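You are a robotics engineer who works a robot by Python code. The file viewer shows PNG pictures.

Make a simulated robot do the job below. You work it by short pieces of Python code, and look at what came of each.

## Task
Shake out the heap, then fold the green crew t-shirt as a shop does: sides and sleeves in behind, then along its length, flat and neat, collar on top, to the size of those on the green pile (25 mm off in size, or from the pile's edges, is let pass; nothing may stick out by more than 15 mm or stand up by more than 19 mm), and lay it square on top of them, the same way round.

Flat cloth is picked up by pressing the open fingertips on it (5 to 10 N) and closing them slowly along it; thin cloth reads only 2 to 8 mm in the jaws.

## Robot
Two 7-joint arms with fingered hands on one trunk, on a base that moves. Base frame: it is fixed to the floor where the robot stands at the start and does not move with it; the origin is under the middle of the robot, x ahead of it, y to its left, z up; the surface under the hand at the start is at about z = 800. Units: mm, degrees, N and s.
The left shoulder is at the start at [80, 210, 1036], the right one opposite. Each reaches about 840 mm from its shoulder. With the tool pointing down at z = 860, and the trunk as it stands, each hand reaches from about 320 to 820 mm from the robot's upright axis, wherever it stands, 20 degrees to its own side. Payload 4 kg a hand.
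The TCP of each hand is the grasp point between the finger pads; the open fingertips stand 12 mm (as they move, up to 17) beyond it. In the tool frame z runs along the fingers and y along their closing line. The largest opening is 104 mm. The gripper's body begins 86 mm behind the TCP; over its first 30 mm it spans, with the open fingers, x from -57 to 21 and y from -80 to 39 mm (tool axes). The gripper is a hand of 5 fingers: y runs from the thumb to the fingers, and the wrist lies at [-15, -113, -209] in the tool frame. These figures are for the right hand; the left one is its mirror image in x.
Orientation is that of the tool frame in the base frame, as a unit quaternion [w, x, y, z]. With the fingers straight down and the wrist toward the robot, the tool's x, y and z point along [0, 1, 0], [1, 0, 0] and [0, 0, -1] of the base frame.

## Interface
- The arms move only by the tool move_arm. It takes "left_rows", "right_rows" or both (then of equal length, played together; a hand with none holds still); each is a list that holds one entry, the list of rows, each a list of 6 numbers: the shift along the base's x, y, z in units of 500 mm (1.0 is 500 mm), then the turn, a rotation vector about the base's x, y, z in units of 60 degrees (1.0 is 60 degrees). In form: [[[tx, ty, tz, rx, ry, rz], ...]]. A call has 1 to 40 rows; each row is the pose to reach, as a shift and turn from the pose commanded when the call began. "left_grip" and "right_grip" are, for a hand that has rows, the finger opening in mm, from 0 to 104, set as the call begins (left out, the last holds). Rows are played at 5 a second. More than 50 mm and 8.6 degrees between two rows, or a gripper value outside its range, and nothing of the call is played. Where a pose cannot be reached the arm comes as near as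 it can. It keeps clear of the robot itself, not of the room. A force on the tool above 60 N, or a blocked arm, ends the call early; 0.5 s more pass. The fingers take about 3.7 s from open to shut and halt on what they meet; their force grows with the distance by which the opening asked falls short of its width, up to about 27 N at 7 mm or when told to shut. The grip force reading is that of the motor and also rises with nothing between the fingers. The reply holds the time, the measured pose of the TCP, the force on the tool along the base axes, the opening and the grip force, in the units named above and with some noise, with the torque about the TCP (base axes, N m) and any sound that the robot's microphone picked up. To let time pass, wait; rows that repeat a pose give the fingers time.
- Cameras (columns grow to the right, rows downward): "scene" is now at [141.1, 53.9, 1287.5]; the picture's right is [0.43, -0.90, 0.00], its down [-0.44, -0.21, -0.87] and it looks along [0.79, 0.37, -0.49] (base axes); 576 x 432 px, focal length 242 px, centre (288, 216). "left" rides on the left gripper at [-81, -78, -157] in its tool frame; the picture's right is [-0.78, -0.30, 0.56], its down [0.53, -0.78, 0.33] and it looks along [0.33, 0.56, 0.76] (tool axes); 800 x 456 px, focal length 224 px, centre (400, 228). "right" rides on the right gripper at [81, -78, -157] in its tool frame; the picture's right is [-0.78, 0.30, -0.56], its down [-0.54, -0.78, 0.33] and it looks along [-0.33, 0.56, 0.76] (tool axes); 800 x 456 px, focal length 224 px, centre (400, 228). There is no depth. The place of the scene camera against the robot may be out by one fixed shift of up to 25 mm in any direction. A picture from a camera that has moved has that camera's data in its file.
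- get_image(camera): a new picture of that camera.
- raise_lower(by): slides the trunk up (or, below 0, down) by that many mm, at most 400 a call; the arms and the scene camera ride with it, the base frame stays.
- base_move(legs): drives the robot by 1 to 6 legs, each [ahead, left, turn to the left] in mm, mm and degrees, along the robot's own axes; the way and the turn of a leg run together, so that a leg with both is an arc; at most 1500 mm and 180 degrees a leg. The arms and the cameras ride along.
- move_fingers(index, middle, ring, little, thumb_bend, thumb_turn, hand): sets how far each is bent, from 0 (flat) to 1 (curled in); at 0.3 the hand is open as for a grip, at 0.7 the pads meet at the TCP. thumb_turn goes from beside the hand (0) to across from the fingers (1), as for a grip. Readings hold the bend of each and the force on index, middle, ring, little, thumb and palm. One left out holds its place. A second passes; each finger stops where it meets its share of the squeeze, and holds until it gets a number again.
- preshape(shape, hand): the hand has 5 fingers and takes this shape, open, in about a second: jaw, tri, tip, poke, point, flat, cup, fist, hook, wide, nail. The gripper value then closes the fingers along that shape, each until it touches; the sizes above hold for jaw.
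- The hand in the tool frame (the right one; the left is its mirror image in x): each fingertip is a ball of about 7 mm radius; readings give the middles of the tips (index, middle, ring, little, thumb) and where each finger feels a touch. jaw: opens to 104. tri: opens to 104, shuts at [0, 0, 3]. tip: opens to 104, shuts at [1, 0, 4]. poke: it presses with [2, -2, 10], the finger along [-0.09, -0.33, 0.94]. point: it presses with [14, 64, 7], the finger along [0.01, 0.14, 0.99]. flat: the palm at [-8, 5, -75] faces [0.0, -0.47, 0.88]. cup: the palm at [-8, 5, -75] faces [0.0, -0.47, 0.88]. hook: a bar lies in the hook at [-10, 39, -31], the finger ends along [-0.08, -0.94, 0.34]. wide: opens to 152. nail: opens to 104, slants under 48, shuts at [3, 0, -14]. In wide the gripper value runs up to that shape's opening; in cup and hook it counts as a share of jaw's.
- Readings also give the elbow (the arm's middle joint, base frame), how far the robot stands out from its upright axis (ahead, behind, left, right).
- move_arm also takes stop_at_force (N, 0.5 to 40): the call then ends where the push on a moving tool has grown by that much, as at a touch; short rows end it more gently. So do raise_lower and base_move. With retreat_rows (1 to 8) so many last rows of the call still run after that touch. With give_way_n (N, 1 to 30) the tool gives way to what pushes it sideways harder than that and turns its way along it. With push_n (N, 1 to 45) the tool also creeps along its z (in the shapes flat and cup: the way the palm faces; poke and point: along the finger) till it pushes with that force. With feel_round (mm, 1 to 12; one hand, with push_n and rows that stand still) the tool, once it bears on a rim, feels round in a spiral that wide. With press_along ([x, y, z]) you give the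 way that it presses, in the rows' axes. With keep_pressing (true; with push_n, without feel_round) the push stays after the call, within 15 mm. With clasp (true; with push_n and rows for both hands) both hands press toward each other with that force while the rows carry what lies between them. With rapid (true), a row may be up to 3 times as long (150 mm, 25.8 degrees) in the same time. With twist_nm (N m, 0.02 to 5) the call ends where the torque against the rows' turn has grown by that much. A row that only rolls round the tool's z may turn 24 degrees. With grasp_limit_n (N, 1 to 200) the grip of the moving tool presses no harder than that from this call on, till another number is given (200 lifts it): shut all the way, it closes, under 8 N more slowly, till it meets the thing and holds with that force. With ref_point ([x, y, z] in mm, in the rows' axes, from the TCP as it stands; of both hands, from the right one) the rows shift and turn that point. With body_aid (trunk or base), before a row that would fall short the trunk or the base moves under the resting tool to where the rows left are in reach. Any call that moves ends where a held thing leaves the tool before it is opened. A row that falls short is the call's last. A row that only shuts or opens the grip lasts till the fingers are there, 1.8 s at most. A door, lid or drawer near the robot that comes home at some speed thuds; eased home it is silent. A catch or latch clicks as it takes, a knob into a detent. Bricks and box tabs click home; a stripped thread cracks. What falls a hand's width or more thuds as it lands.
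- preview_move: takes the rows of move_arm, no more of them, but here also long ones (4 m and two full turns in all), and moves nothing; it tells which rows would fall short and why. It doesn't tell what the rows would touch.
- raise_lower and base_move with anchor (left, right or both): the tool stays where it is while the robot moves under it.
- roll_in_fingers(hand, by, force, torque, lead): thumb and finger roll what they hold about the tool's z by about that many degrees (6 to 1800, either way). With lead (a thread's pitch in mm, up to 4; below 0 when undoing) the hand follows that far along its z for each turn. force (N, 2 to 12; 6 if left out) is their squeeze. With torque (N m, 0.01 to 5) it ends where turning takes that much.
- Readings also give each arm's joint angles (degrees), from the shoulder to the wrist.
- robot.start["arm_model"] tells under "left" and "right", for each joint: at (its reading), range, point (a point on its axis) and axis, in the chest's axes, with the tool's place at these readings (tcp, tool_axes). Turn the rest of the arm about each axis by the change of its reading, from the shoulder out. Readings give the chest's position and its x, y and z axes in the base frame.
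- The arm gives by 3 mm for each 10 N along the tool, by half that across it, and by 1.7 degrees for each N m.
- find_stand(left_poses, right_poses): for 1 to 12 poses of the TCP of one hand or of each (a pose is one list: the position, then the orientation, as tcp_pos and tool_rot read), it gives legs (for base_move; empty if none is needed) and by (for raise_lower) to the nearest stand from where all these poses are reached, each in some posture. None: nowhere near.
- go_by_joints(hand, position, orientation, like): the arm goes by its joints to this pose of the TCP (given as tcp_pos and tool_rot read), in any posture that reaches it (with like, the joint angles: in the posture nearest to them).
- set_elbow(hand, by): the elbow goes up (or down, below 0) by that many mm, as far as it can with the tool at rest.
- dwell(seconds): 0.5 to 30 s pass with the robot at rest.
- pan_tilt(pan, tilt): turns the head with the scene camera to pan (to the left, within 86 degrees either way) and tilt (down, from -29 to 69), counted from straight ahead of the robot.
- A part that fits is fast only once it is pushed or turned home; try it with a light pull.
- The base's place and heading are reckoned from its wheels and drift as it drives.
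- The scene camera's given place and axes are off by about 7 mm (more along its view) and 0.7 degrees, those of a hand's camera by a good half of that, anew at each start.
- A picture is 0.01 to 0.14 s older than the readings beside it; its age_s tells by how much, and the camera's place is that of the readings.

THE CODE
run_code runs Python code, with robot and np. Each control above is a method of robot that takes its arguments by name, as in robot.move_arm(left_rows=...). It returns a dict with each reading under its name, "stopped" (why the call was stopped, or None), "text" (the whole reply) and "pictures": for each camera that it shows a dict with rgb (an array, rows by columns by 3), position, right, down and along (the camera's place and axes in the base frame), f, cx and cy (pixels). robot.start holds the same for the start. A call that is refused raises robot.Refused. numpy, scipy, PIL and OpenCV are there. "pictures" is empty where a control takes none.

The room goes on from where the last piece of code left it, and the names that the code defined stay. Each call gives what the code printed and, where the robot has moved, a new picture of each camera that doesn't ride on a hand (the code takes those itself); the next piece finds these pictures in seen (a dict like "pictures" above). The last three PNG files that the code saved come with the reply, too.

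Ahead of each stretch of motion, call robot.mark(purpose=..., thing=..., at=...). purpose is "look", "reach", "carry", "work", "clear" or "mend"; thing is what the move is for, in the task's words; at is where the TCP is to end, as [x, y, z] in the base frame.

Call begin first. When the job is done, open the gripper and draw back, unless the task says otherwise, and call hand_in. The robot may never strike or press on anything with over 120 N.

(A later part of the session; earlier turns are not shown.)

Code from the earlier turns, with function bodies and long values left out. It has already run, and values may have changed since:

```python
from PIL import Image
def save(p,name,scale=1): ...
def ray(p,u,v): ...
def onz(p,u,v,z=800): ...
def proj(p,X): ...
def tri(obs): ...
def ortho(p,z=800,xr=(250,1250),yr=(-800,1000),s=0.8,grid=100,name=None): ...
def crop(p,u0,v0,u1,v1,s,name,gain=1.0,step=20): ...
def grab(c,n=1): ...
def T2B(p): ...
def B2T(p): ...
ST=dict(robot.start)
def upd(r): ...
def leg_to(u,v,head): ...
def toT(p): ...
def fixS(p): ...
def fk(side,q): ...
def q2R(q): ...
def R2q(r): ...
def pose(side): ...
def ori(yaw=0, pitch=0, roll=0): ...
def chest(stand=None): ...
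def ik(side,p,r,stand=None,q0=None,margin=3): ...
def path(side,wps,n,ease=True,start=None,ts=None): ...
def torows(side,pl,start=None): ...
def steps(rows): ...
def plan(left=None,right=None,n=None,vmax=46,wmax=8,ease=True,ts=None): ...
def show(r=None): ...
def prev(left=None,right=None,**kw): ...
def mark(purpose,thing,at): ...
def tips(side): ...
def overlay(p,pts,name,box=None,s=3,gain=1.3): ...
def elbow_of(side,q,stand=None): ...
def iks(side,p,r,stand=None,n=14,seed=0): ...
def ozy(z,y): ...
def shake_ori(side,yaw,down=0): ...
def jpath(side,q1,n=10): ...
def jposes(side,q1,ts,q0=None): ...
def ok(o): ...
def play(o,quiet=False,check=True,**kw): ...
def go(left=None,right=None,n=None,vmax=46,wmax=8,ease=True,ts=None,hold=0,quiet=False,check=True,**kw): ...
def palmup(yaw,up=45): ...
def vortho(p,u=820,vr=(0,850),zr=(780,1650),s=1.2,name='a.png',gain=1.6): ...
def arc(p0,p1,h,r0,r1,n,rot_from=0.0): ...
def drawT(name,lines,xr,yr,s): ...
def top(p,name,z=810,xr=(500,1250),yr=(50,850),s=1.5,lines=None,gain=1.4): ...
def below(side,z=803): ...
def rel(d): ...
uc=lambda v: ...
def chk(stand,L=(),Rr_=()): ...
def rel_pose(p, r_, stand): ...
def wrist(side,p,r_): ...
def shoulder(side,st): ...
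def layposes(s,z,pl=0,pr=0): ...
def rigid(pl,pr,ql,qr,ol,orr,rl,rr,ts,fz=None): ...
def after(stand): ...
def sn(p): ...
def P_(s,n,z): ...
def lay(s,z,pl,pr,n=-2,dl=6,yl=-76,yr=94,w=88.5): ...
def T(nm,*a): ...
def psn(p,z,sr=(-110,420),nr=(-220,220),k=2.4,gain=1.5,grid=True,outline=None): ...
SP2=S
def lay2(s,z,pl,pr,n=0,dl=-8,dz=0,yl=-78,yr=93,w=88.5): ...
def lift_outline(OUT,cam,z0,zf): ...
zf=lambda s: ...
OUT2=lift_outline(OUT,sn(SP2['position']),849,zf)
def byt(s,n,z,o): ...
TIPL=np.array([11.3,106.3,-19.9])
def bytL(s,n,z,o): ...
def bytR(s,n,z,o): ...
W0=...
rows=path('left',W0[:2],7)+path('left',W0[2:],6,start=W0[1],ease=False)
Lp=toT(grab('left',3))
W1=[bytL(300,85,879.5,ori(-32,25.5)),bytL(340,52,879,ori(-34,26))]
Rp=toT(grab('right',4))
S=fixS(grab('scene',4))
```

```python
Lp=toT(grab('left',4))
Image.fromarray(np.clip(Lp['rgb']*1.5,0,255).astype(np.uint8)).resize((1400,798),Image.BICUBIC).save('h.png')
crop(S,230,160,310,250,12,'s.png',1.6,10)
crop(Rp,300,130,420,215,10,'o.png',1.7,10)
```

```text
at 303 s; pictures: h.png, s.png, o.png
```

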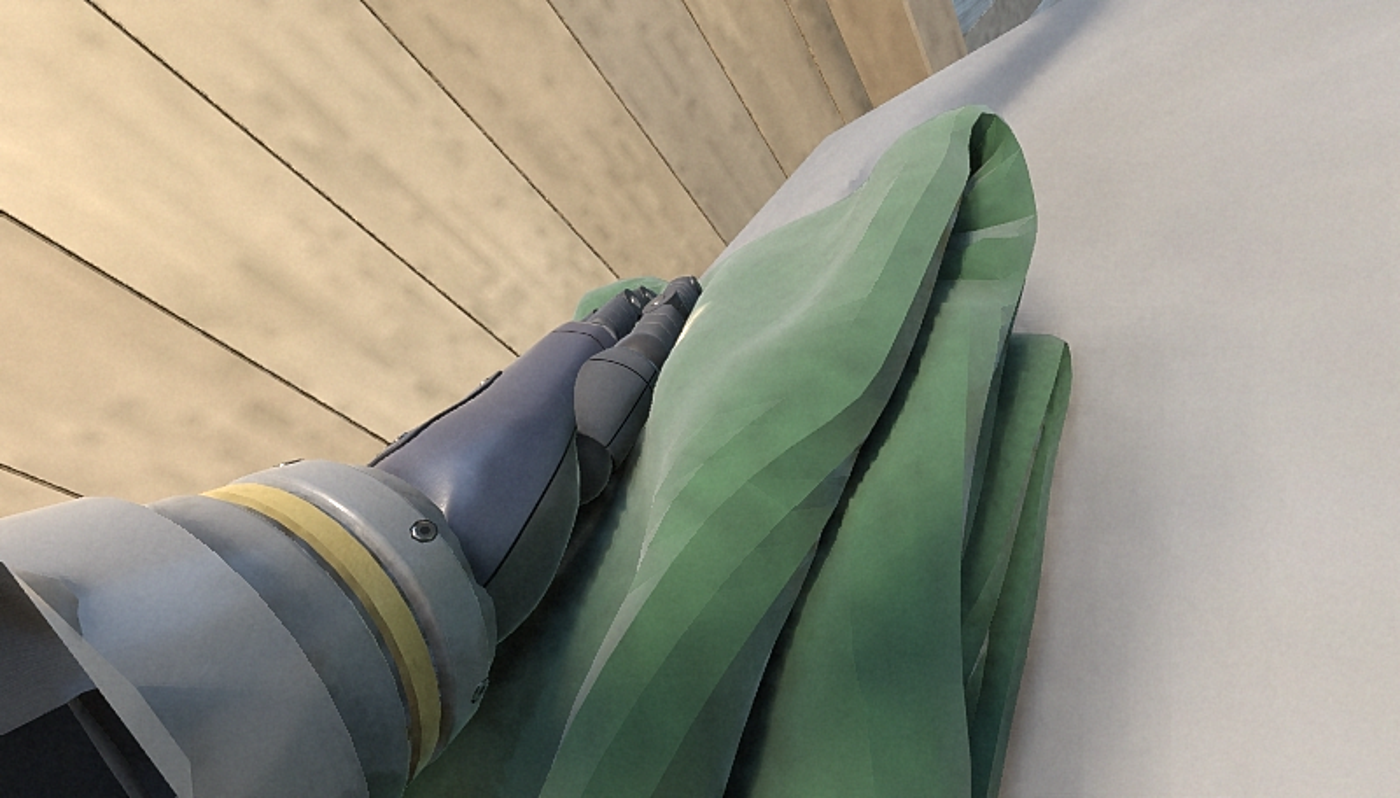

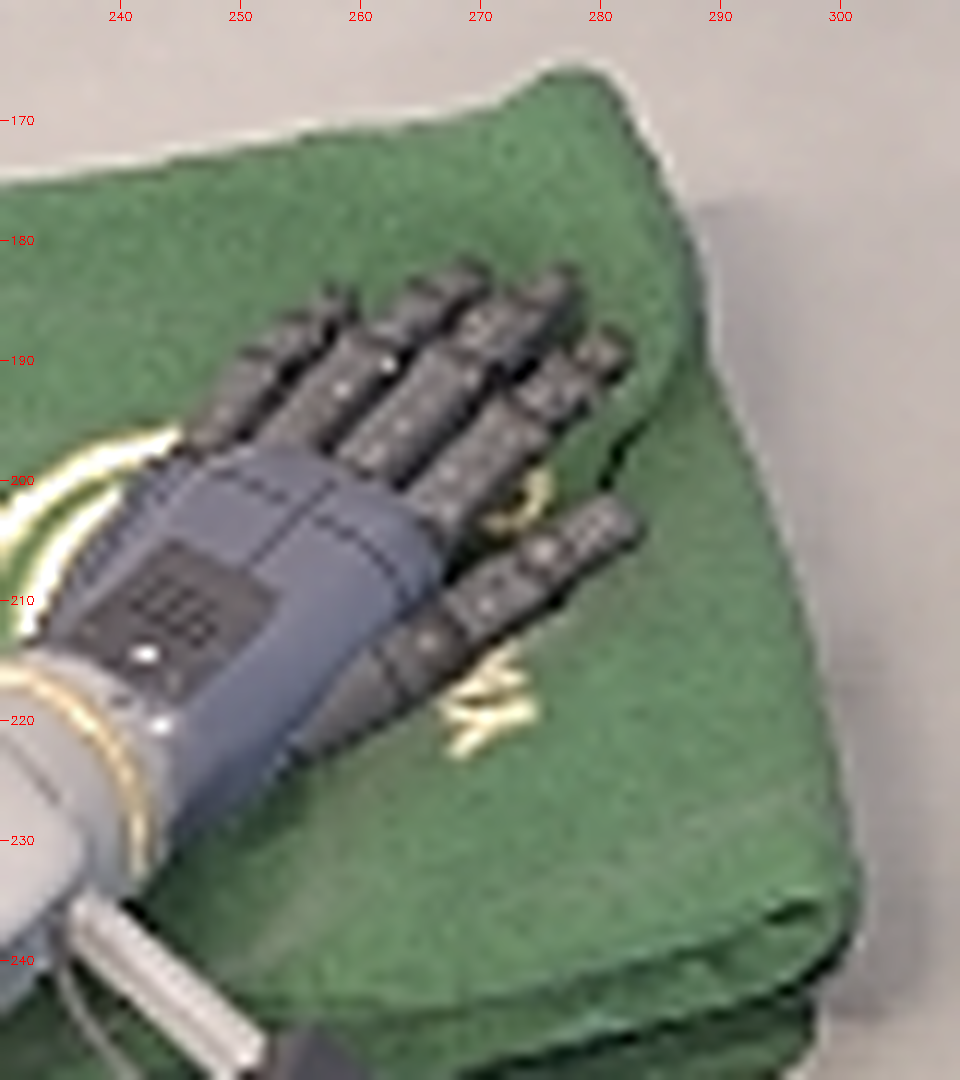

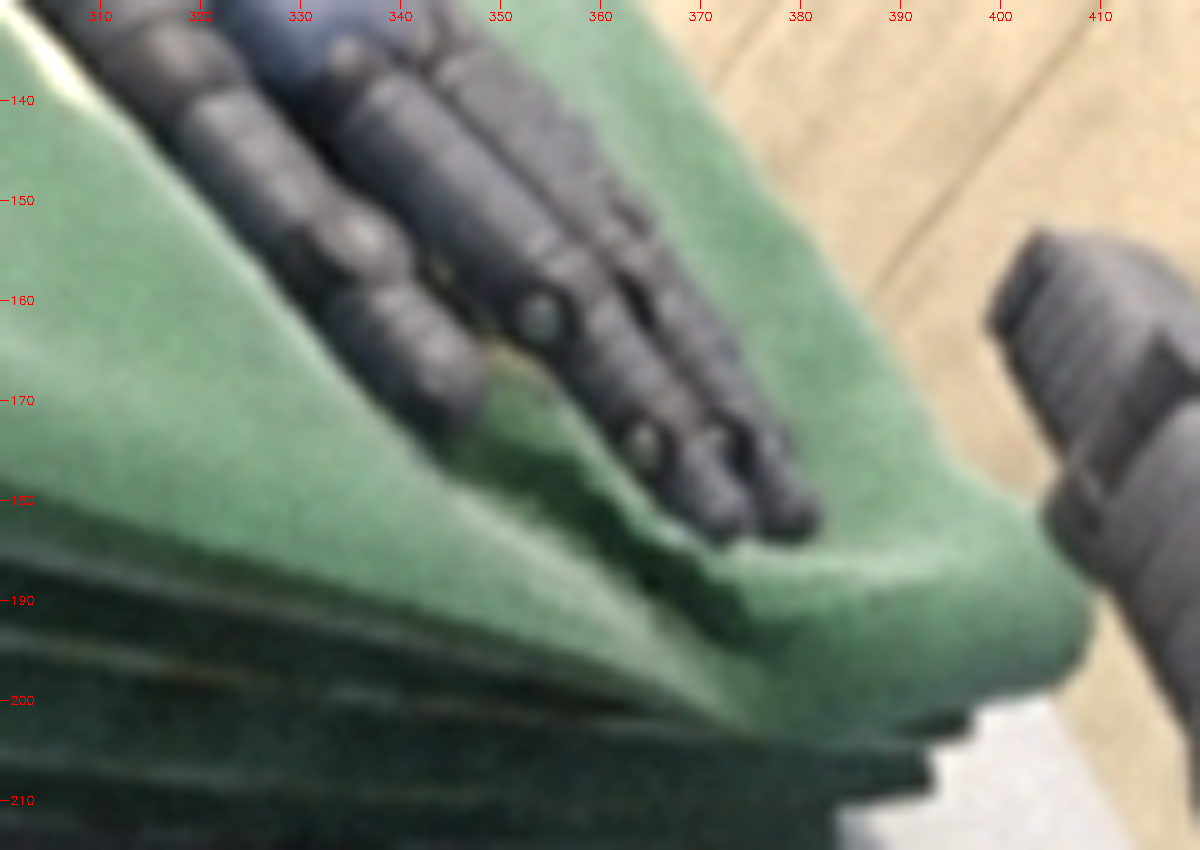

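```python
W1=[bytL(280,46,879,ori(-35,26))]
mark('work','green crew t-shirt (smooth flat)',bytL(70,30,874,ori(-38,26))[0])
r=go(left=W1,n=6,ease=False)
print([sn(t) for t in tips('left')])
Rp=toT(grab('right',4));S=fixS(grab('scene',4))
crop(Rp,175,15,425,235,5.4,'o.png',1.5,10)
Image.fromarray(psn(S,876,outline=OUT2)).save('s.png')
```

```text
t 304.3 stopped None
left [1018.  -257.1  814.6] z [0.36, -0.25, -0.9] y [0.73, -0.52, 0.44] F [ 1.3  0.7 -1.1] open 96.1 grip 0.1 ff [0.0, 0.1, 0.1, 0.0, 0.0, 0.0] q [18.0, 54.0, -108.0, 64.0, 42.0, 2.0, 19.0]
right [1016.8 -567.7  919.9] z [0.22, 0.38, -0.9] y [0.45, 0.78, 0.43] F [-1.2  1.2  0.5] open 0.0 grip 0.0 ff [0.1, 0.0, 0.1, 0.1, 0.0, 0.1] q [63.0, 14.0, 1.0, 90.0, 65.0, -104.0, -81.0]
chest [ 506.1 -376.9 1261.1]
["left joints allow a turn about the tool's z of: [110.0, -200.0]"]
[array([285.9,  20.4, 878.7]), array([279.3,  45.4, 878.1]), array([258.1,  55.3, 879.1]), array([223.6,  56.7, 880.1]), array([269.7, -31.4, 881.2])]
at 304 s; pictures: scene, o.png, s.png
```

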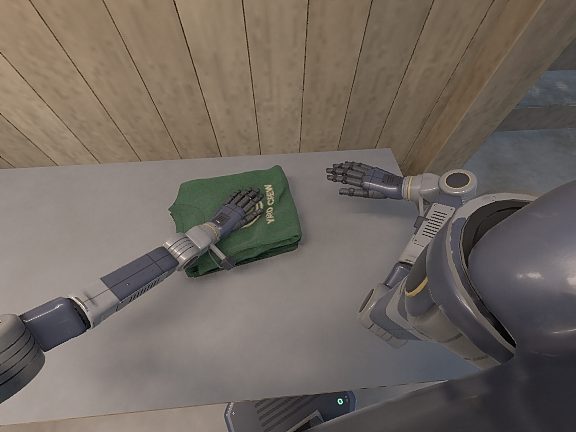

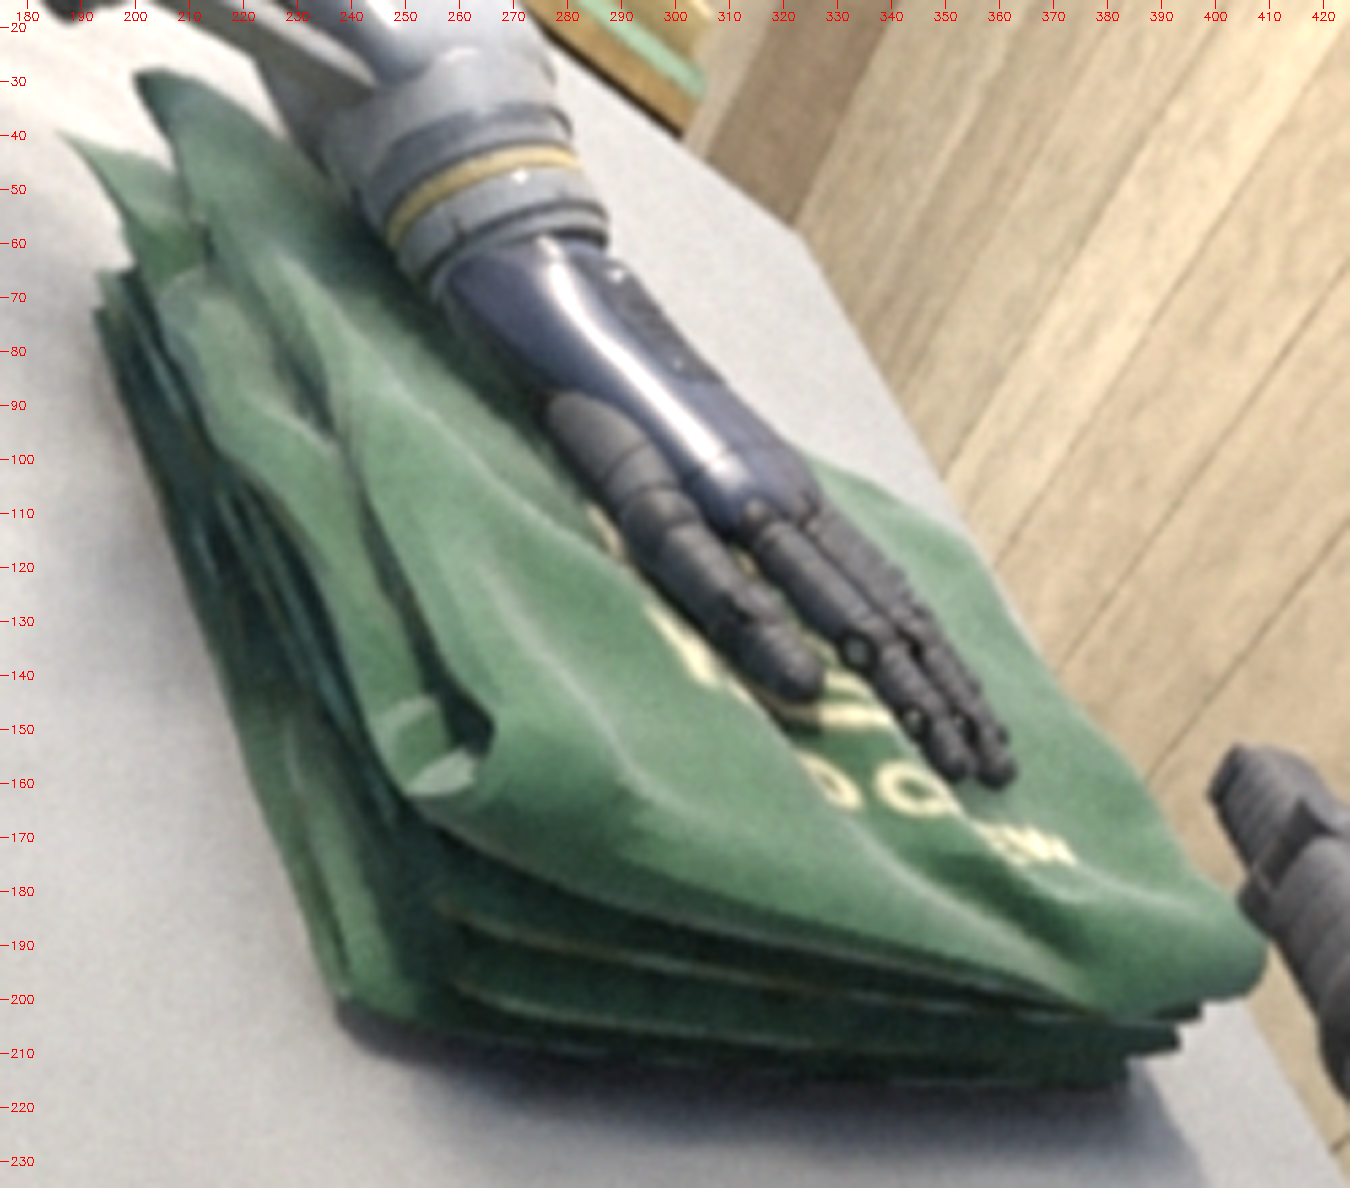

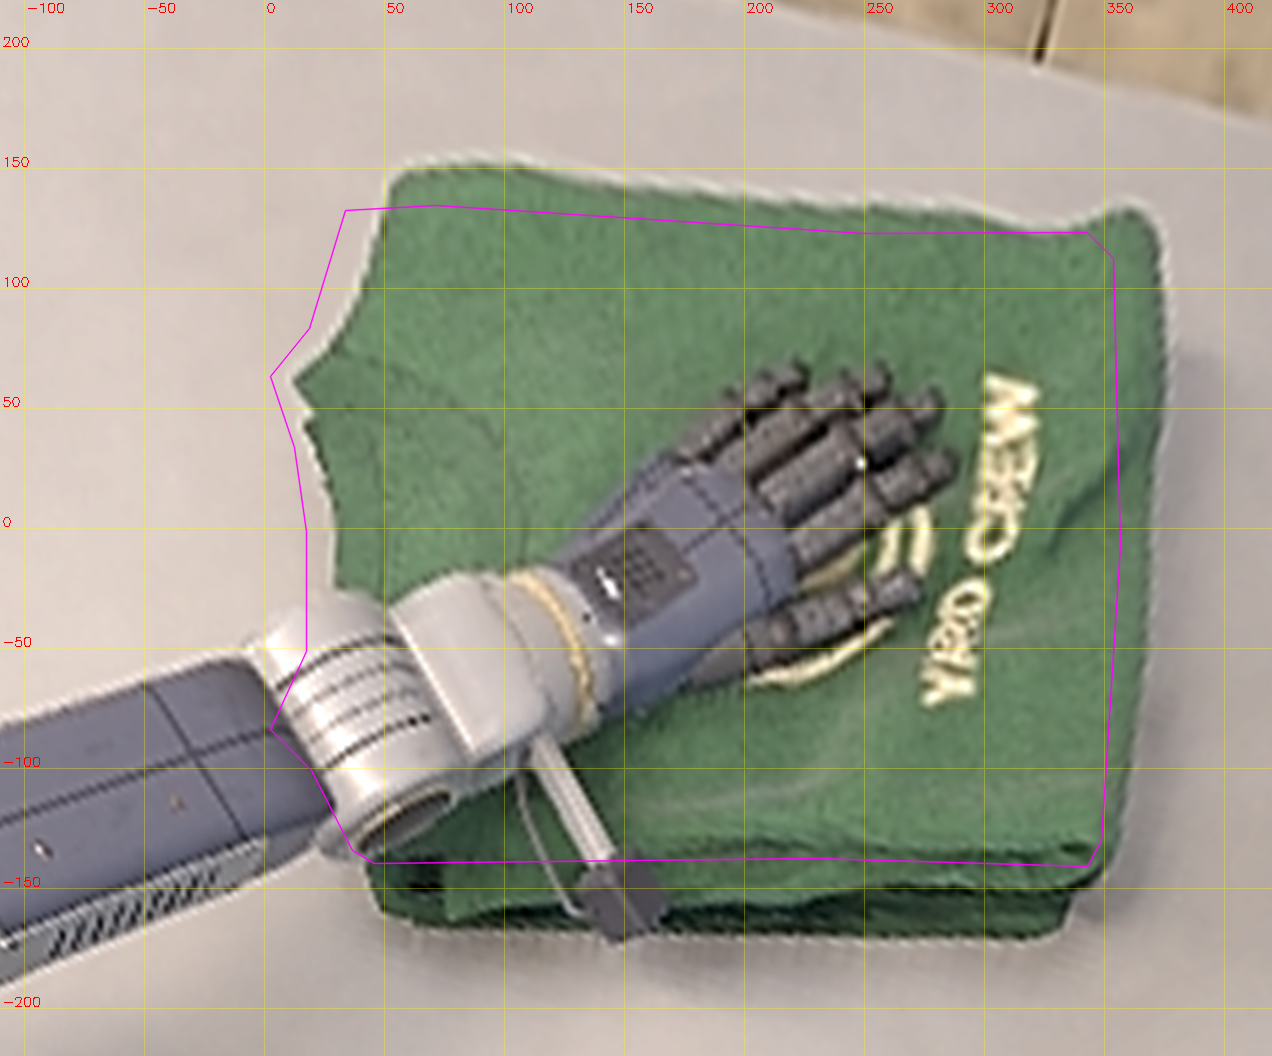

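```python
W1=[bytL(245,55,876,ori(-35,26)),bytL(150,92,874,ori(-34,26))]
W2=[bytL(125,115,915,ori(-25,22)),(P_(75,85,905),ori(5,10)),(P_(66,125,925),ori(28,2))]
rows=path('left',W1,9,ease=False)+path('left',W2,13,start=W1[-1])
o=dict(left_rows=[torows('left',rows)]);print(steps(o['left_rows'][0]),ok(o))
chk(None,W1+W2+[(P_(60,144,872),ori(30,-3)),(P_(40,125,890),ori(30,-6))])
print([round(float((p+r_.apply(TIPL))[2])) for p,r_ in rows])
```

```text
(np.float64(25.59996295968181), np.float64(5.935583117118195)) (True, 'every row is in reach')
   left [1017.9 -221.9  811.5] err 0.0 [1.0, 22.0, -28.0, 61.0, 68.0, -39.0, -69.0] elbow [ 568.5 -103.6  977. ]
   left [1028.4 -121.9  809.5] err 0.0 [9.0, 29.0, -24.0, 51.0, 76.0, -49.0, -82.0] elbow [588.3 -76.8 989.8]
   left [1035.1 -102.7  856.7] err 0.0 [10.0, 27.0, -24.0, 65.0, 57.0, -48.0, -57.0] elbow [582.7 -78.3 987.3]
   left [1080.5  -90.4  905. ] err 0.0 [-6.0, 37.0, -19.0, 66.0, 9.0, -55.0, 4.0] elbow [ 641.8  -92.5 1011.6]
   left [1116.8  -71.4  925. ] err 0.0 [-13.0, 53.0, -19.0, 47.0, -5.0, -65.0, 33.0] elbow [ 709.6 -101.4 1066.7]
   left [1133.6  -60.7  872. ] err 0.0 [-16.0, 61.0, -17.0, 23.0, -3.0, -54.0, 34.0] elbow [ 737.3 -108.2 1101.5]
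   left [1110.1  -46.3  890. ] err 0.0 [-12.0, 58.0, -16.0, 34.0, -1.0, -63.0, 29.0] elbow [ 724.5  -95.6 1086.9]
[878, 876, 876, 875, 875, 874, 874, 874, 874, 884, 905, 920, 928, 934, 938, 941, 943, 946, 947, 948, 949, 949]
at 304 s; pictures: scene
```

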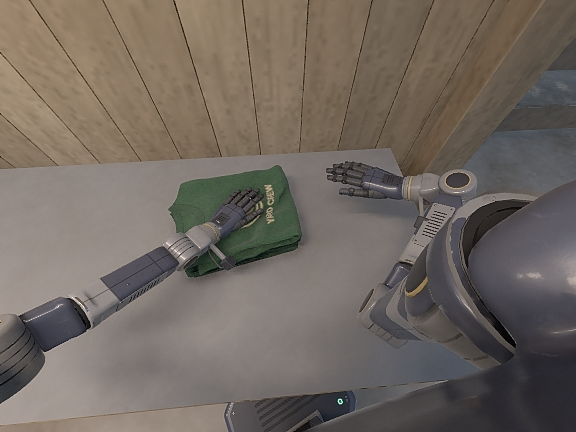

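```python
r=go(left=[bytL(262,50,876,ori(-35,26)),bytL(226,62,875.5,ori(-35,26))],n=6,ease=False)
print([sn(t) for t in tips('left')])
Rp=toT(grab('right',4));S=fixS(grab('scene',4))
crop(Rp,175,15,425,235,5.4,'o.png',1.5,10)
Image.fromarray(psn(S,876,outline=OUT2)).save('s.png')
```

```text
t 305.9 stopped None
left [1019.7 -201.6  811.1] z [0.36, -0.25, -0.9] y [0.74, -0.52, 0.43] F [ 0.4 -0.6 -0.6] open 96.1 grip 0.0 ff [0.0, 0.0, 0.1, 0.0, 0.1, 0.1] q [20.0, 62.0, -120.0, 61.0, 45.0, 12.0, 28.0]
right [1016.7 -567.8  919.9] z [0.22, 0.38, -0.9] y [0.45, 0.78, 0.43] F [-1.2  1.3  0.6] open 0.0 grip 0.0 ff [0.0, 0.1, 0.1, 0.1, 0.0, 0.1] q [63.0, 14.0, 1.0, 90.0, 65.0, -104.0, -81.0]
chest [ 506.  -377.  1261.1]
["left joints allow a turn about the tool's z of: [90.0, -200.0]"]
[array([233.1,  36.8, 874.6]), array([226.5,  61.8, 873.8]), array([205.3,  71.7, 874.8]), array([170.8,  73.2, 876. ]), array([216.2, -13.9, 878.2])]
at 306 s; pictures: scene, o.png, s.png
```

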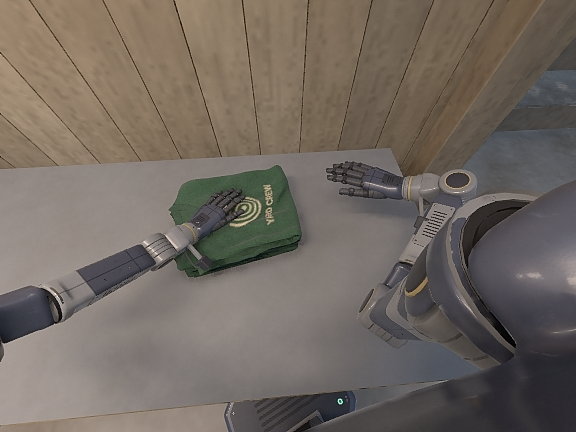

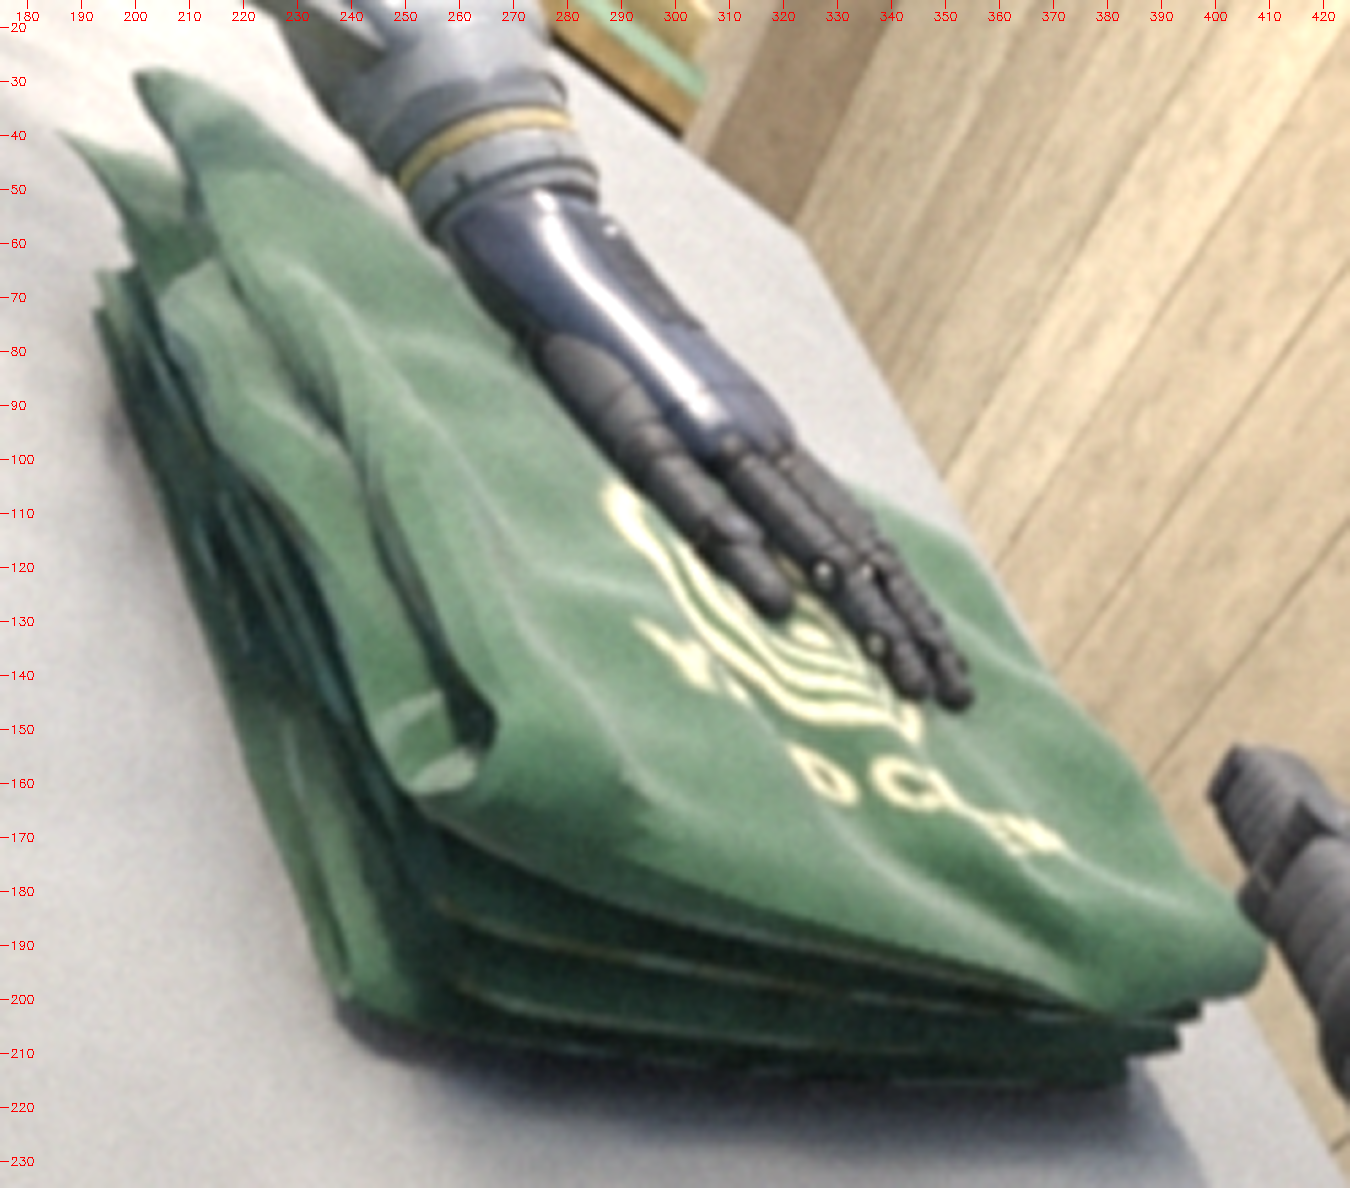

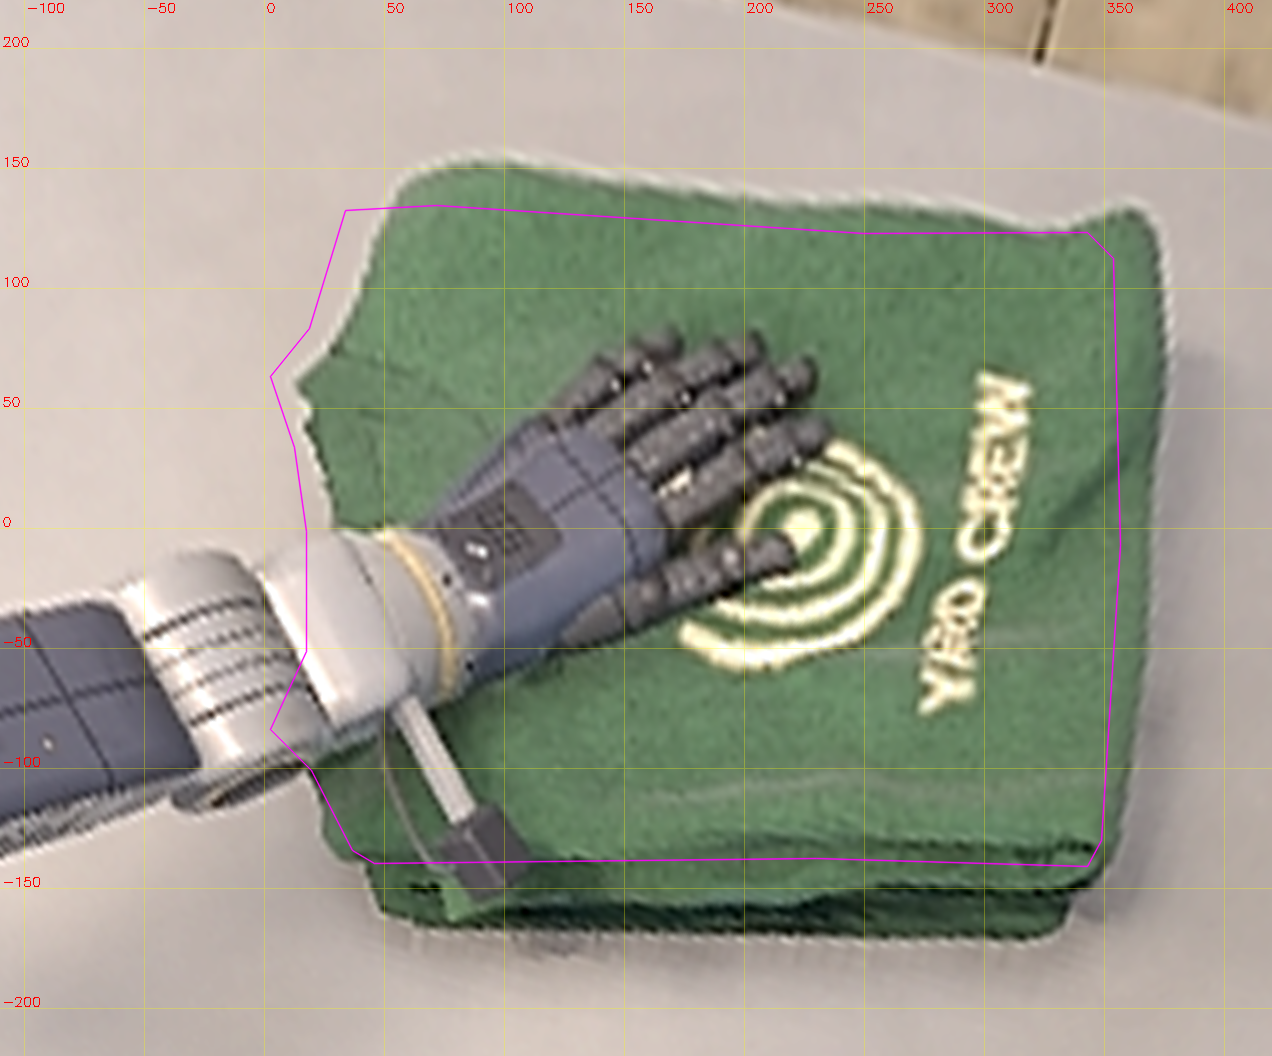

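```python
W2=[bytL(212,70,905,ori(-33,24)),(P_(95,60,895),ori(-8,13)),(P_(66,122,925),ori(26,3))]
mark('mend','green crew t-shirt (far shoulder)',W2[-1][0])
r=go(left=W2,vmax=28,wmax=7,quiet=True)
r=upd(robot.preshape(shape='jaw',hand='left'));show(r)
Lp=toT(grab('left',4));Rp=toT(grab('right',4));S=fixS(grab('scene',4))
SP9,LP9,RP9=S,Lp,Rp
Image.fromarray(np.clip(np.vstack([Lp['rgb'],Rp['rgb']])*1.4,0,255).astype(np.uint8)).resize((1200,1368),Image.BICUBIC).save('h.png')
Image.fromarray(psn(S,876,outline=OUT2)).save('s.png')
Image.fromarray(psn(Lp,868,outline=OUT2,gain=1.6)).save('o.png')
print(sn(Lp['position']))
```

```text
t 310.3 stopped None
left [1114.   -72.5  924.6] z [0.05, 0.03, -1.0] y [0.9, 0.44, 0.05] F [-0.6  1.   0.1] open 99.3 grip 0.1 ff [0.1, 0.1, 0.0, 0.1, 0.0, 0.0] q [5.0, 71.0, -85.0, 50.0, 38.0, -57.0, 59.0]
right [1016.8 -567.9  919.9] z [0.22, 0.38, -0.9] y [0.45, 0.78, 0.43] F [-1.2  1.3  0.6] open 0.0 grip 0.1 ff [0.1, 0.0, 0.0, 0.1, 0.0, 0.0] q [63.0, 14.0, 1.0, 90.0, 65.0, -104.0, -81.0]
chest [ 506.5 -376.9 1262.1]
[ 162.7   53.5 1076.4]
at 310 s; pictures: scene, h.png, s.png, o.png
```

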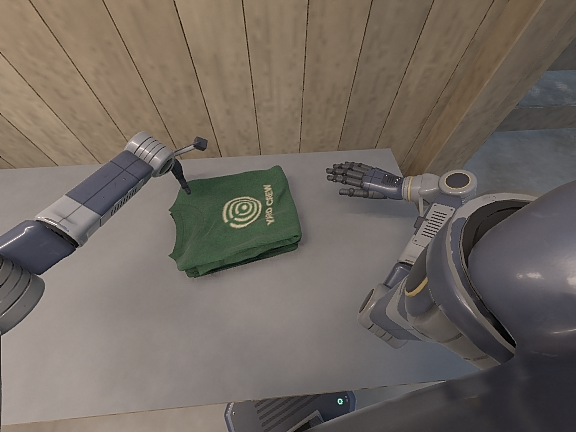

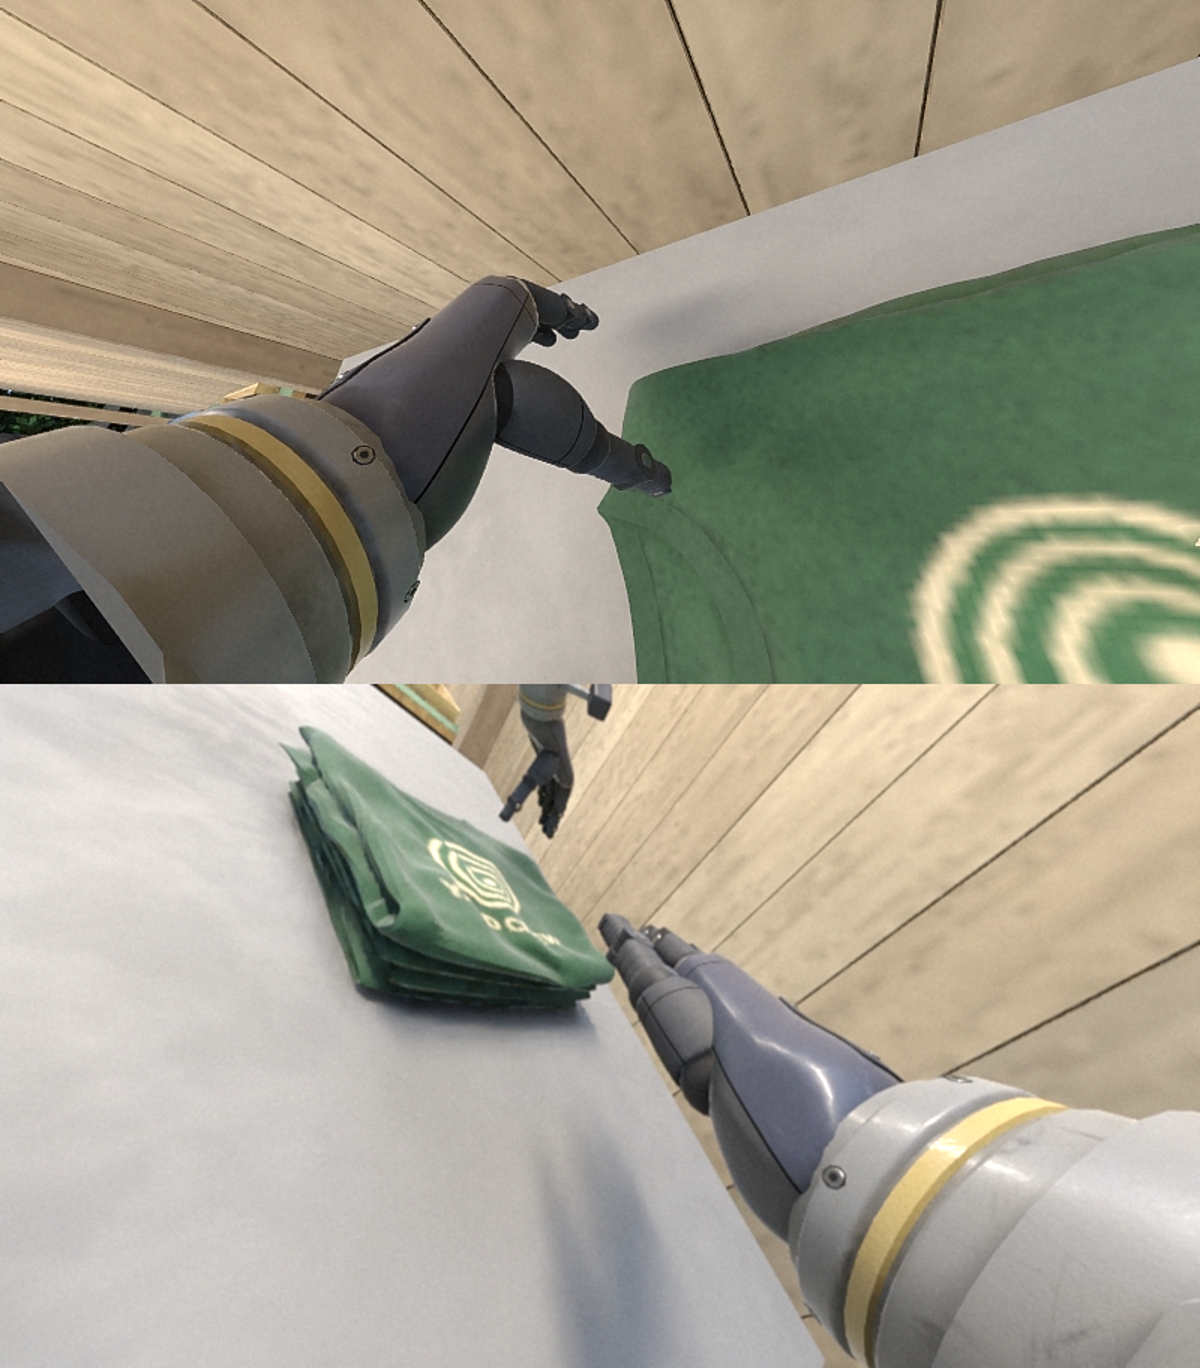

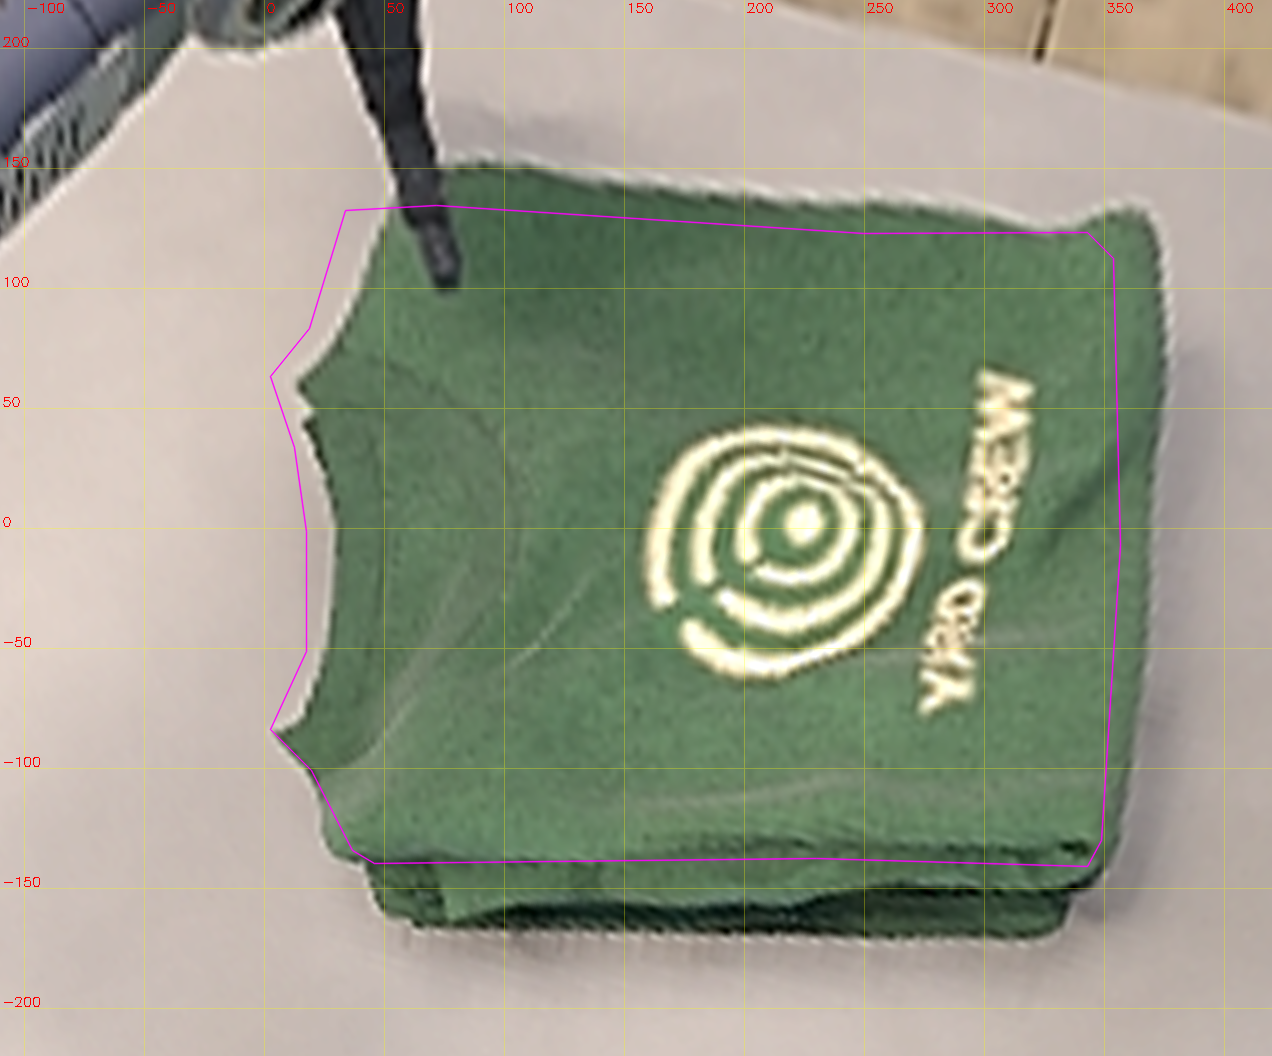

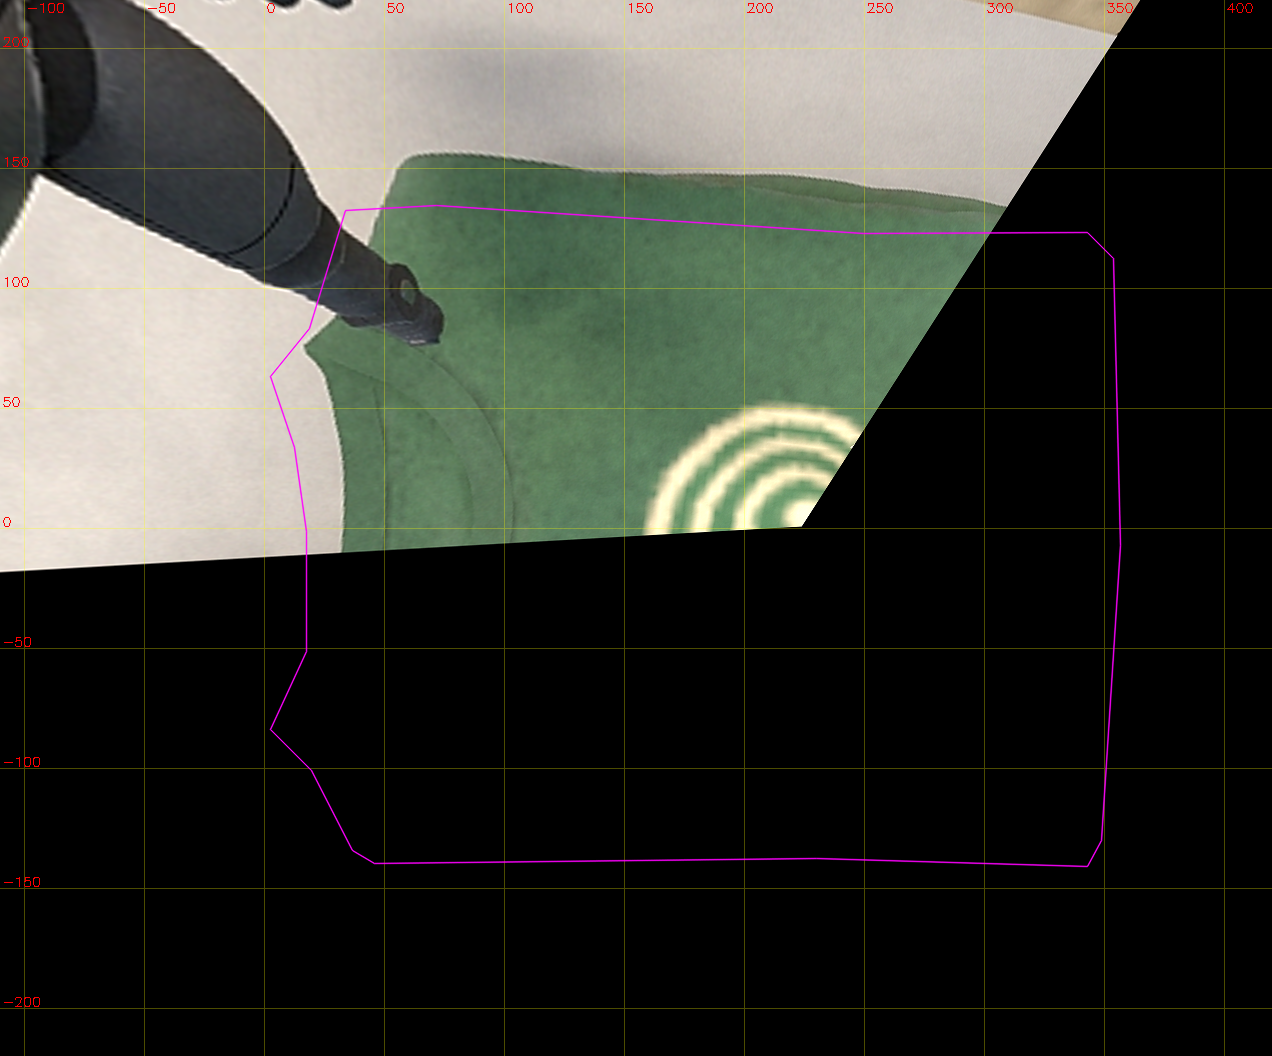

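```python
for yw,pt in((26,-12),(20,-10),(15,-12),(26,-8),(10,-10)):
    W=[(P_(66,142,900),ori(yw,pt/2)),(P_(66,145,872),ori(yw,pt))]
    print(yw,pt,ok(plan(W))[1][:140]);chk(None,W[1:])
crop(Lp,380,130,800,400,3.2,'h.png',1.7,20)
T('dot',(S,246,208),(Rp,325.5,130.5))
crop(S,205,160,310,250,10,'s.png',1.6,10);crop(Rp,235,90,415,205,7,'o.png',1.5,10)
```

```text
26 -12 left hand would fall short: row 2 (row 2: joint 4 at its end (1 is at the shoulder); short by 6.0 mm and 1.0 degrees; the last pose is in re
   left [1136.1  -66.2  872. ] err 7.1 [-17.0, 72.0, -30.0, 5.0, 19.0, -52.0, 25.0] elbow [ 763.2 -104.3 1153.6]
20 -10 every row is in reach
   left [1136.1  -66.2  872. ] err 2.1 [-16.0, 72.0, -29.0, 5.0, 20.0, -50.0, 17.0] elbow [ 762.3 -102.4 1152.2]
15 -12 left hand would fall short: row 4 (row 4: joint 4 at its end (1 is at the shoulder); short by 8.0 mm and 1.0 degrees; the last pose is in re
   left [1136.1  -66.2  872. ] err 7.1 [-16.0, 72.0, -27.0, 5.0, 22.0, -50.0, 10.0] elbow [ 762.   -99.7 1152.9]
26 -8 every row is in reach
   left [1136.1  -66.2  872. ] err 0.0 [-16.0, 70.0, -31.0, 9.0, 17.0, -51.0, 28.0] elbow [ 758.1 -101.6 1142.6]
10 -10 every row is in reach
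   left [1136.1  -66.2  872. ] err 2.9 [-15.0, 72.0, -26.0, 5.0, 24.0, -49.0, 3.0] elbow [ 761.   -97.6 1151.5]
dot [226.9  -8.2 885. ] [2.4 2.4]
at 310 s; pictures: scene, h.png, s.png, o.png
```

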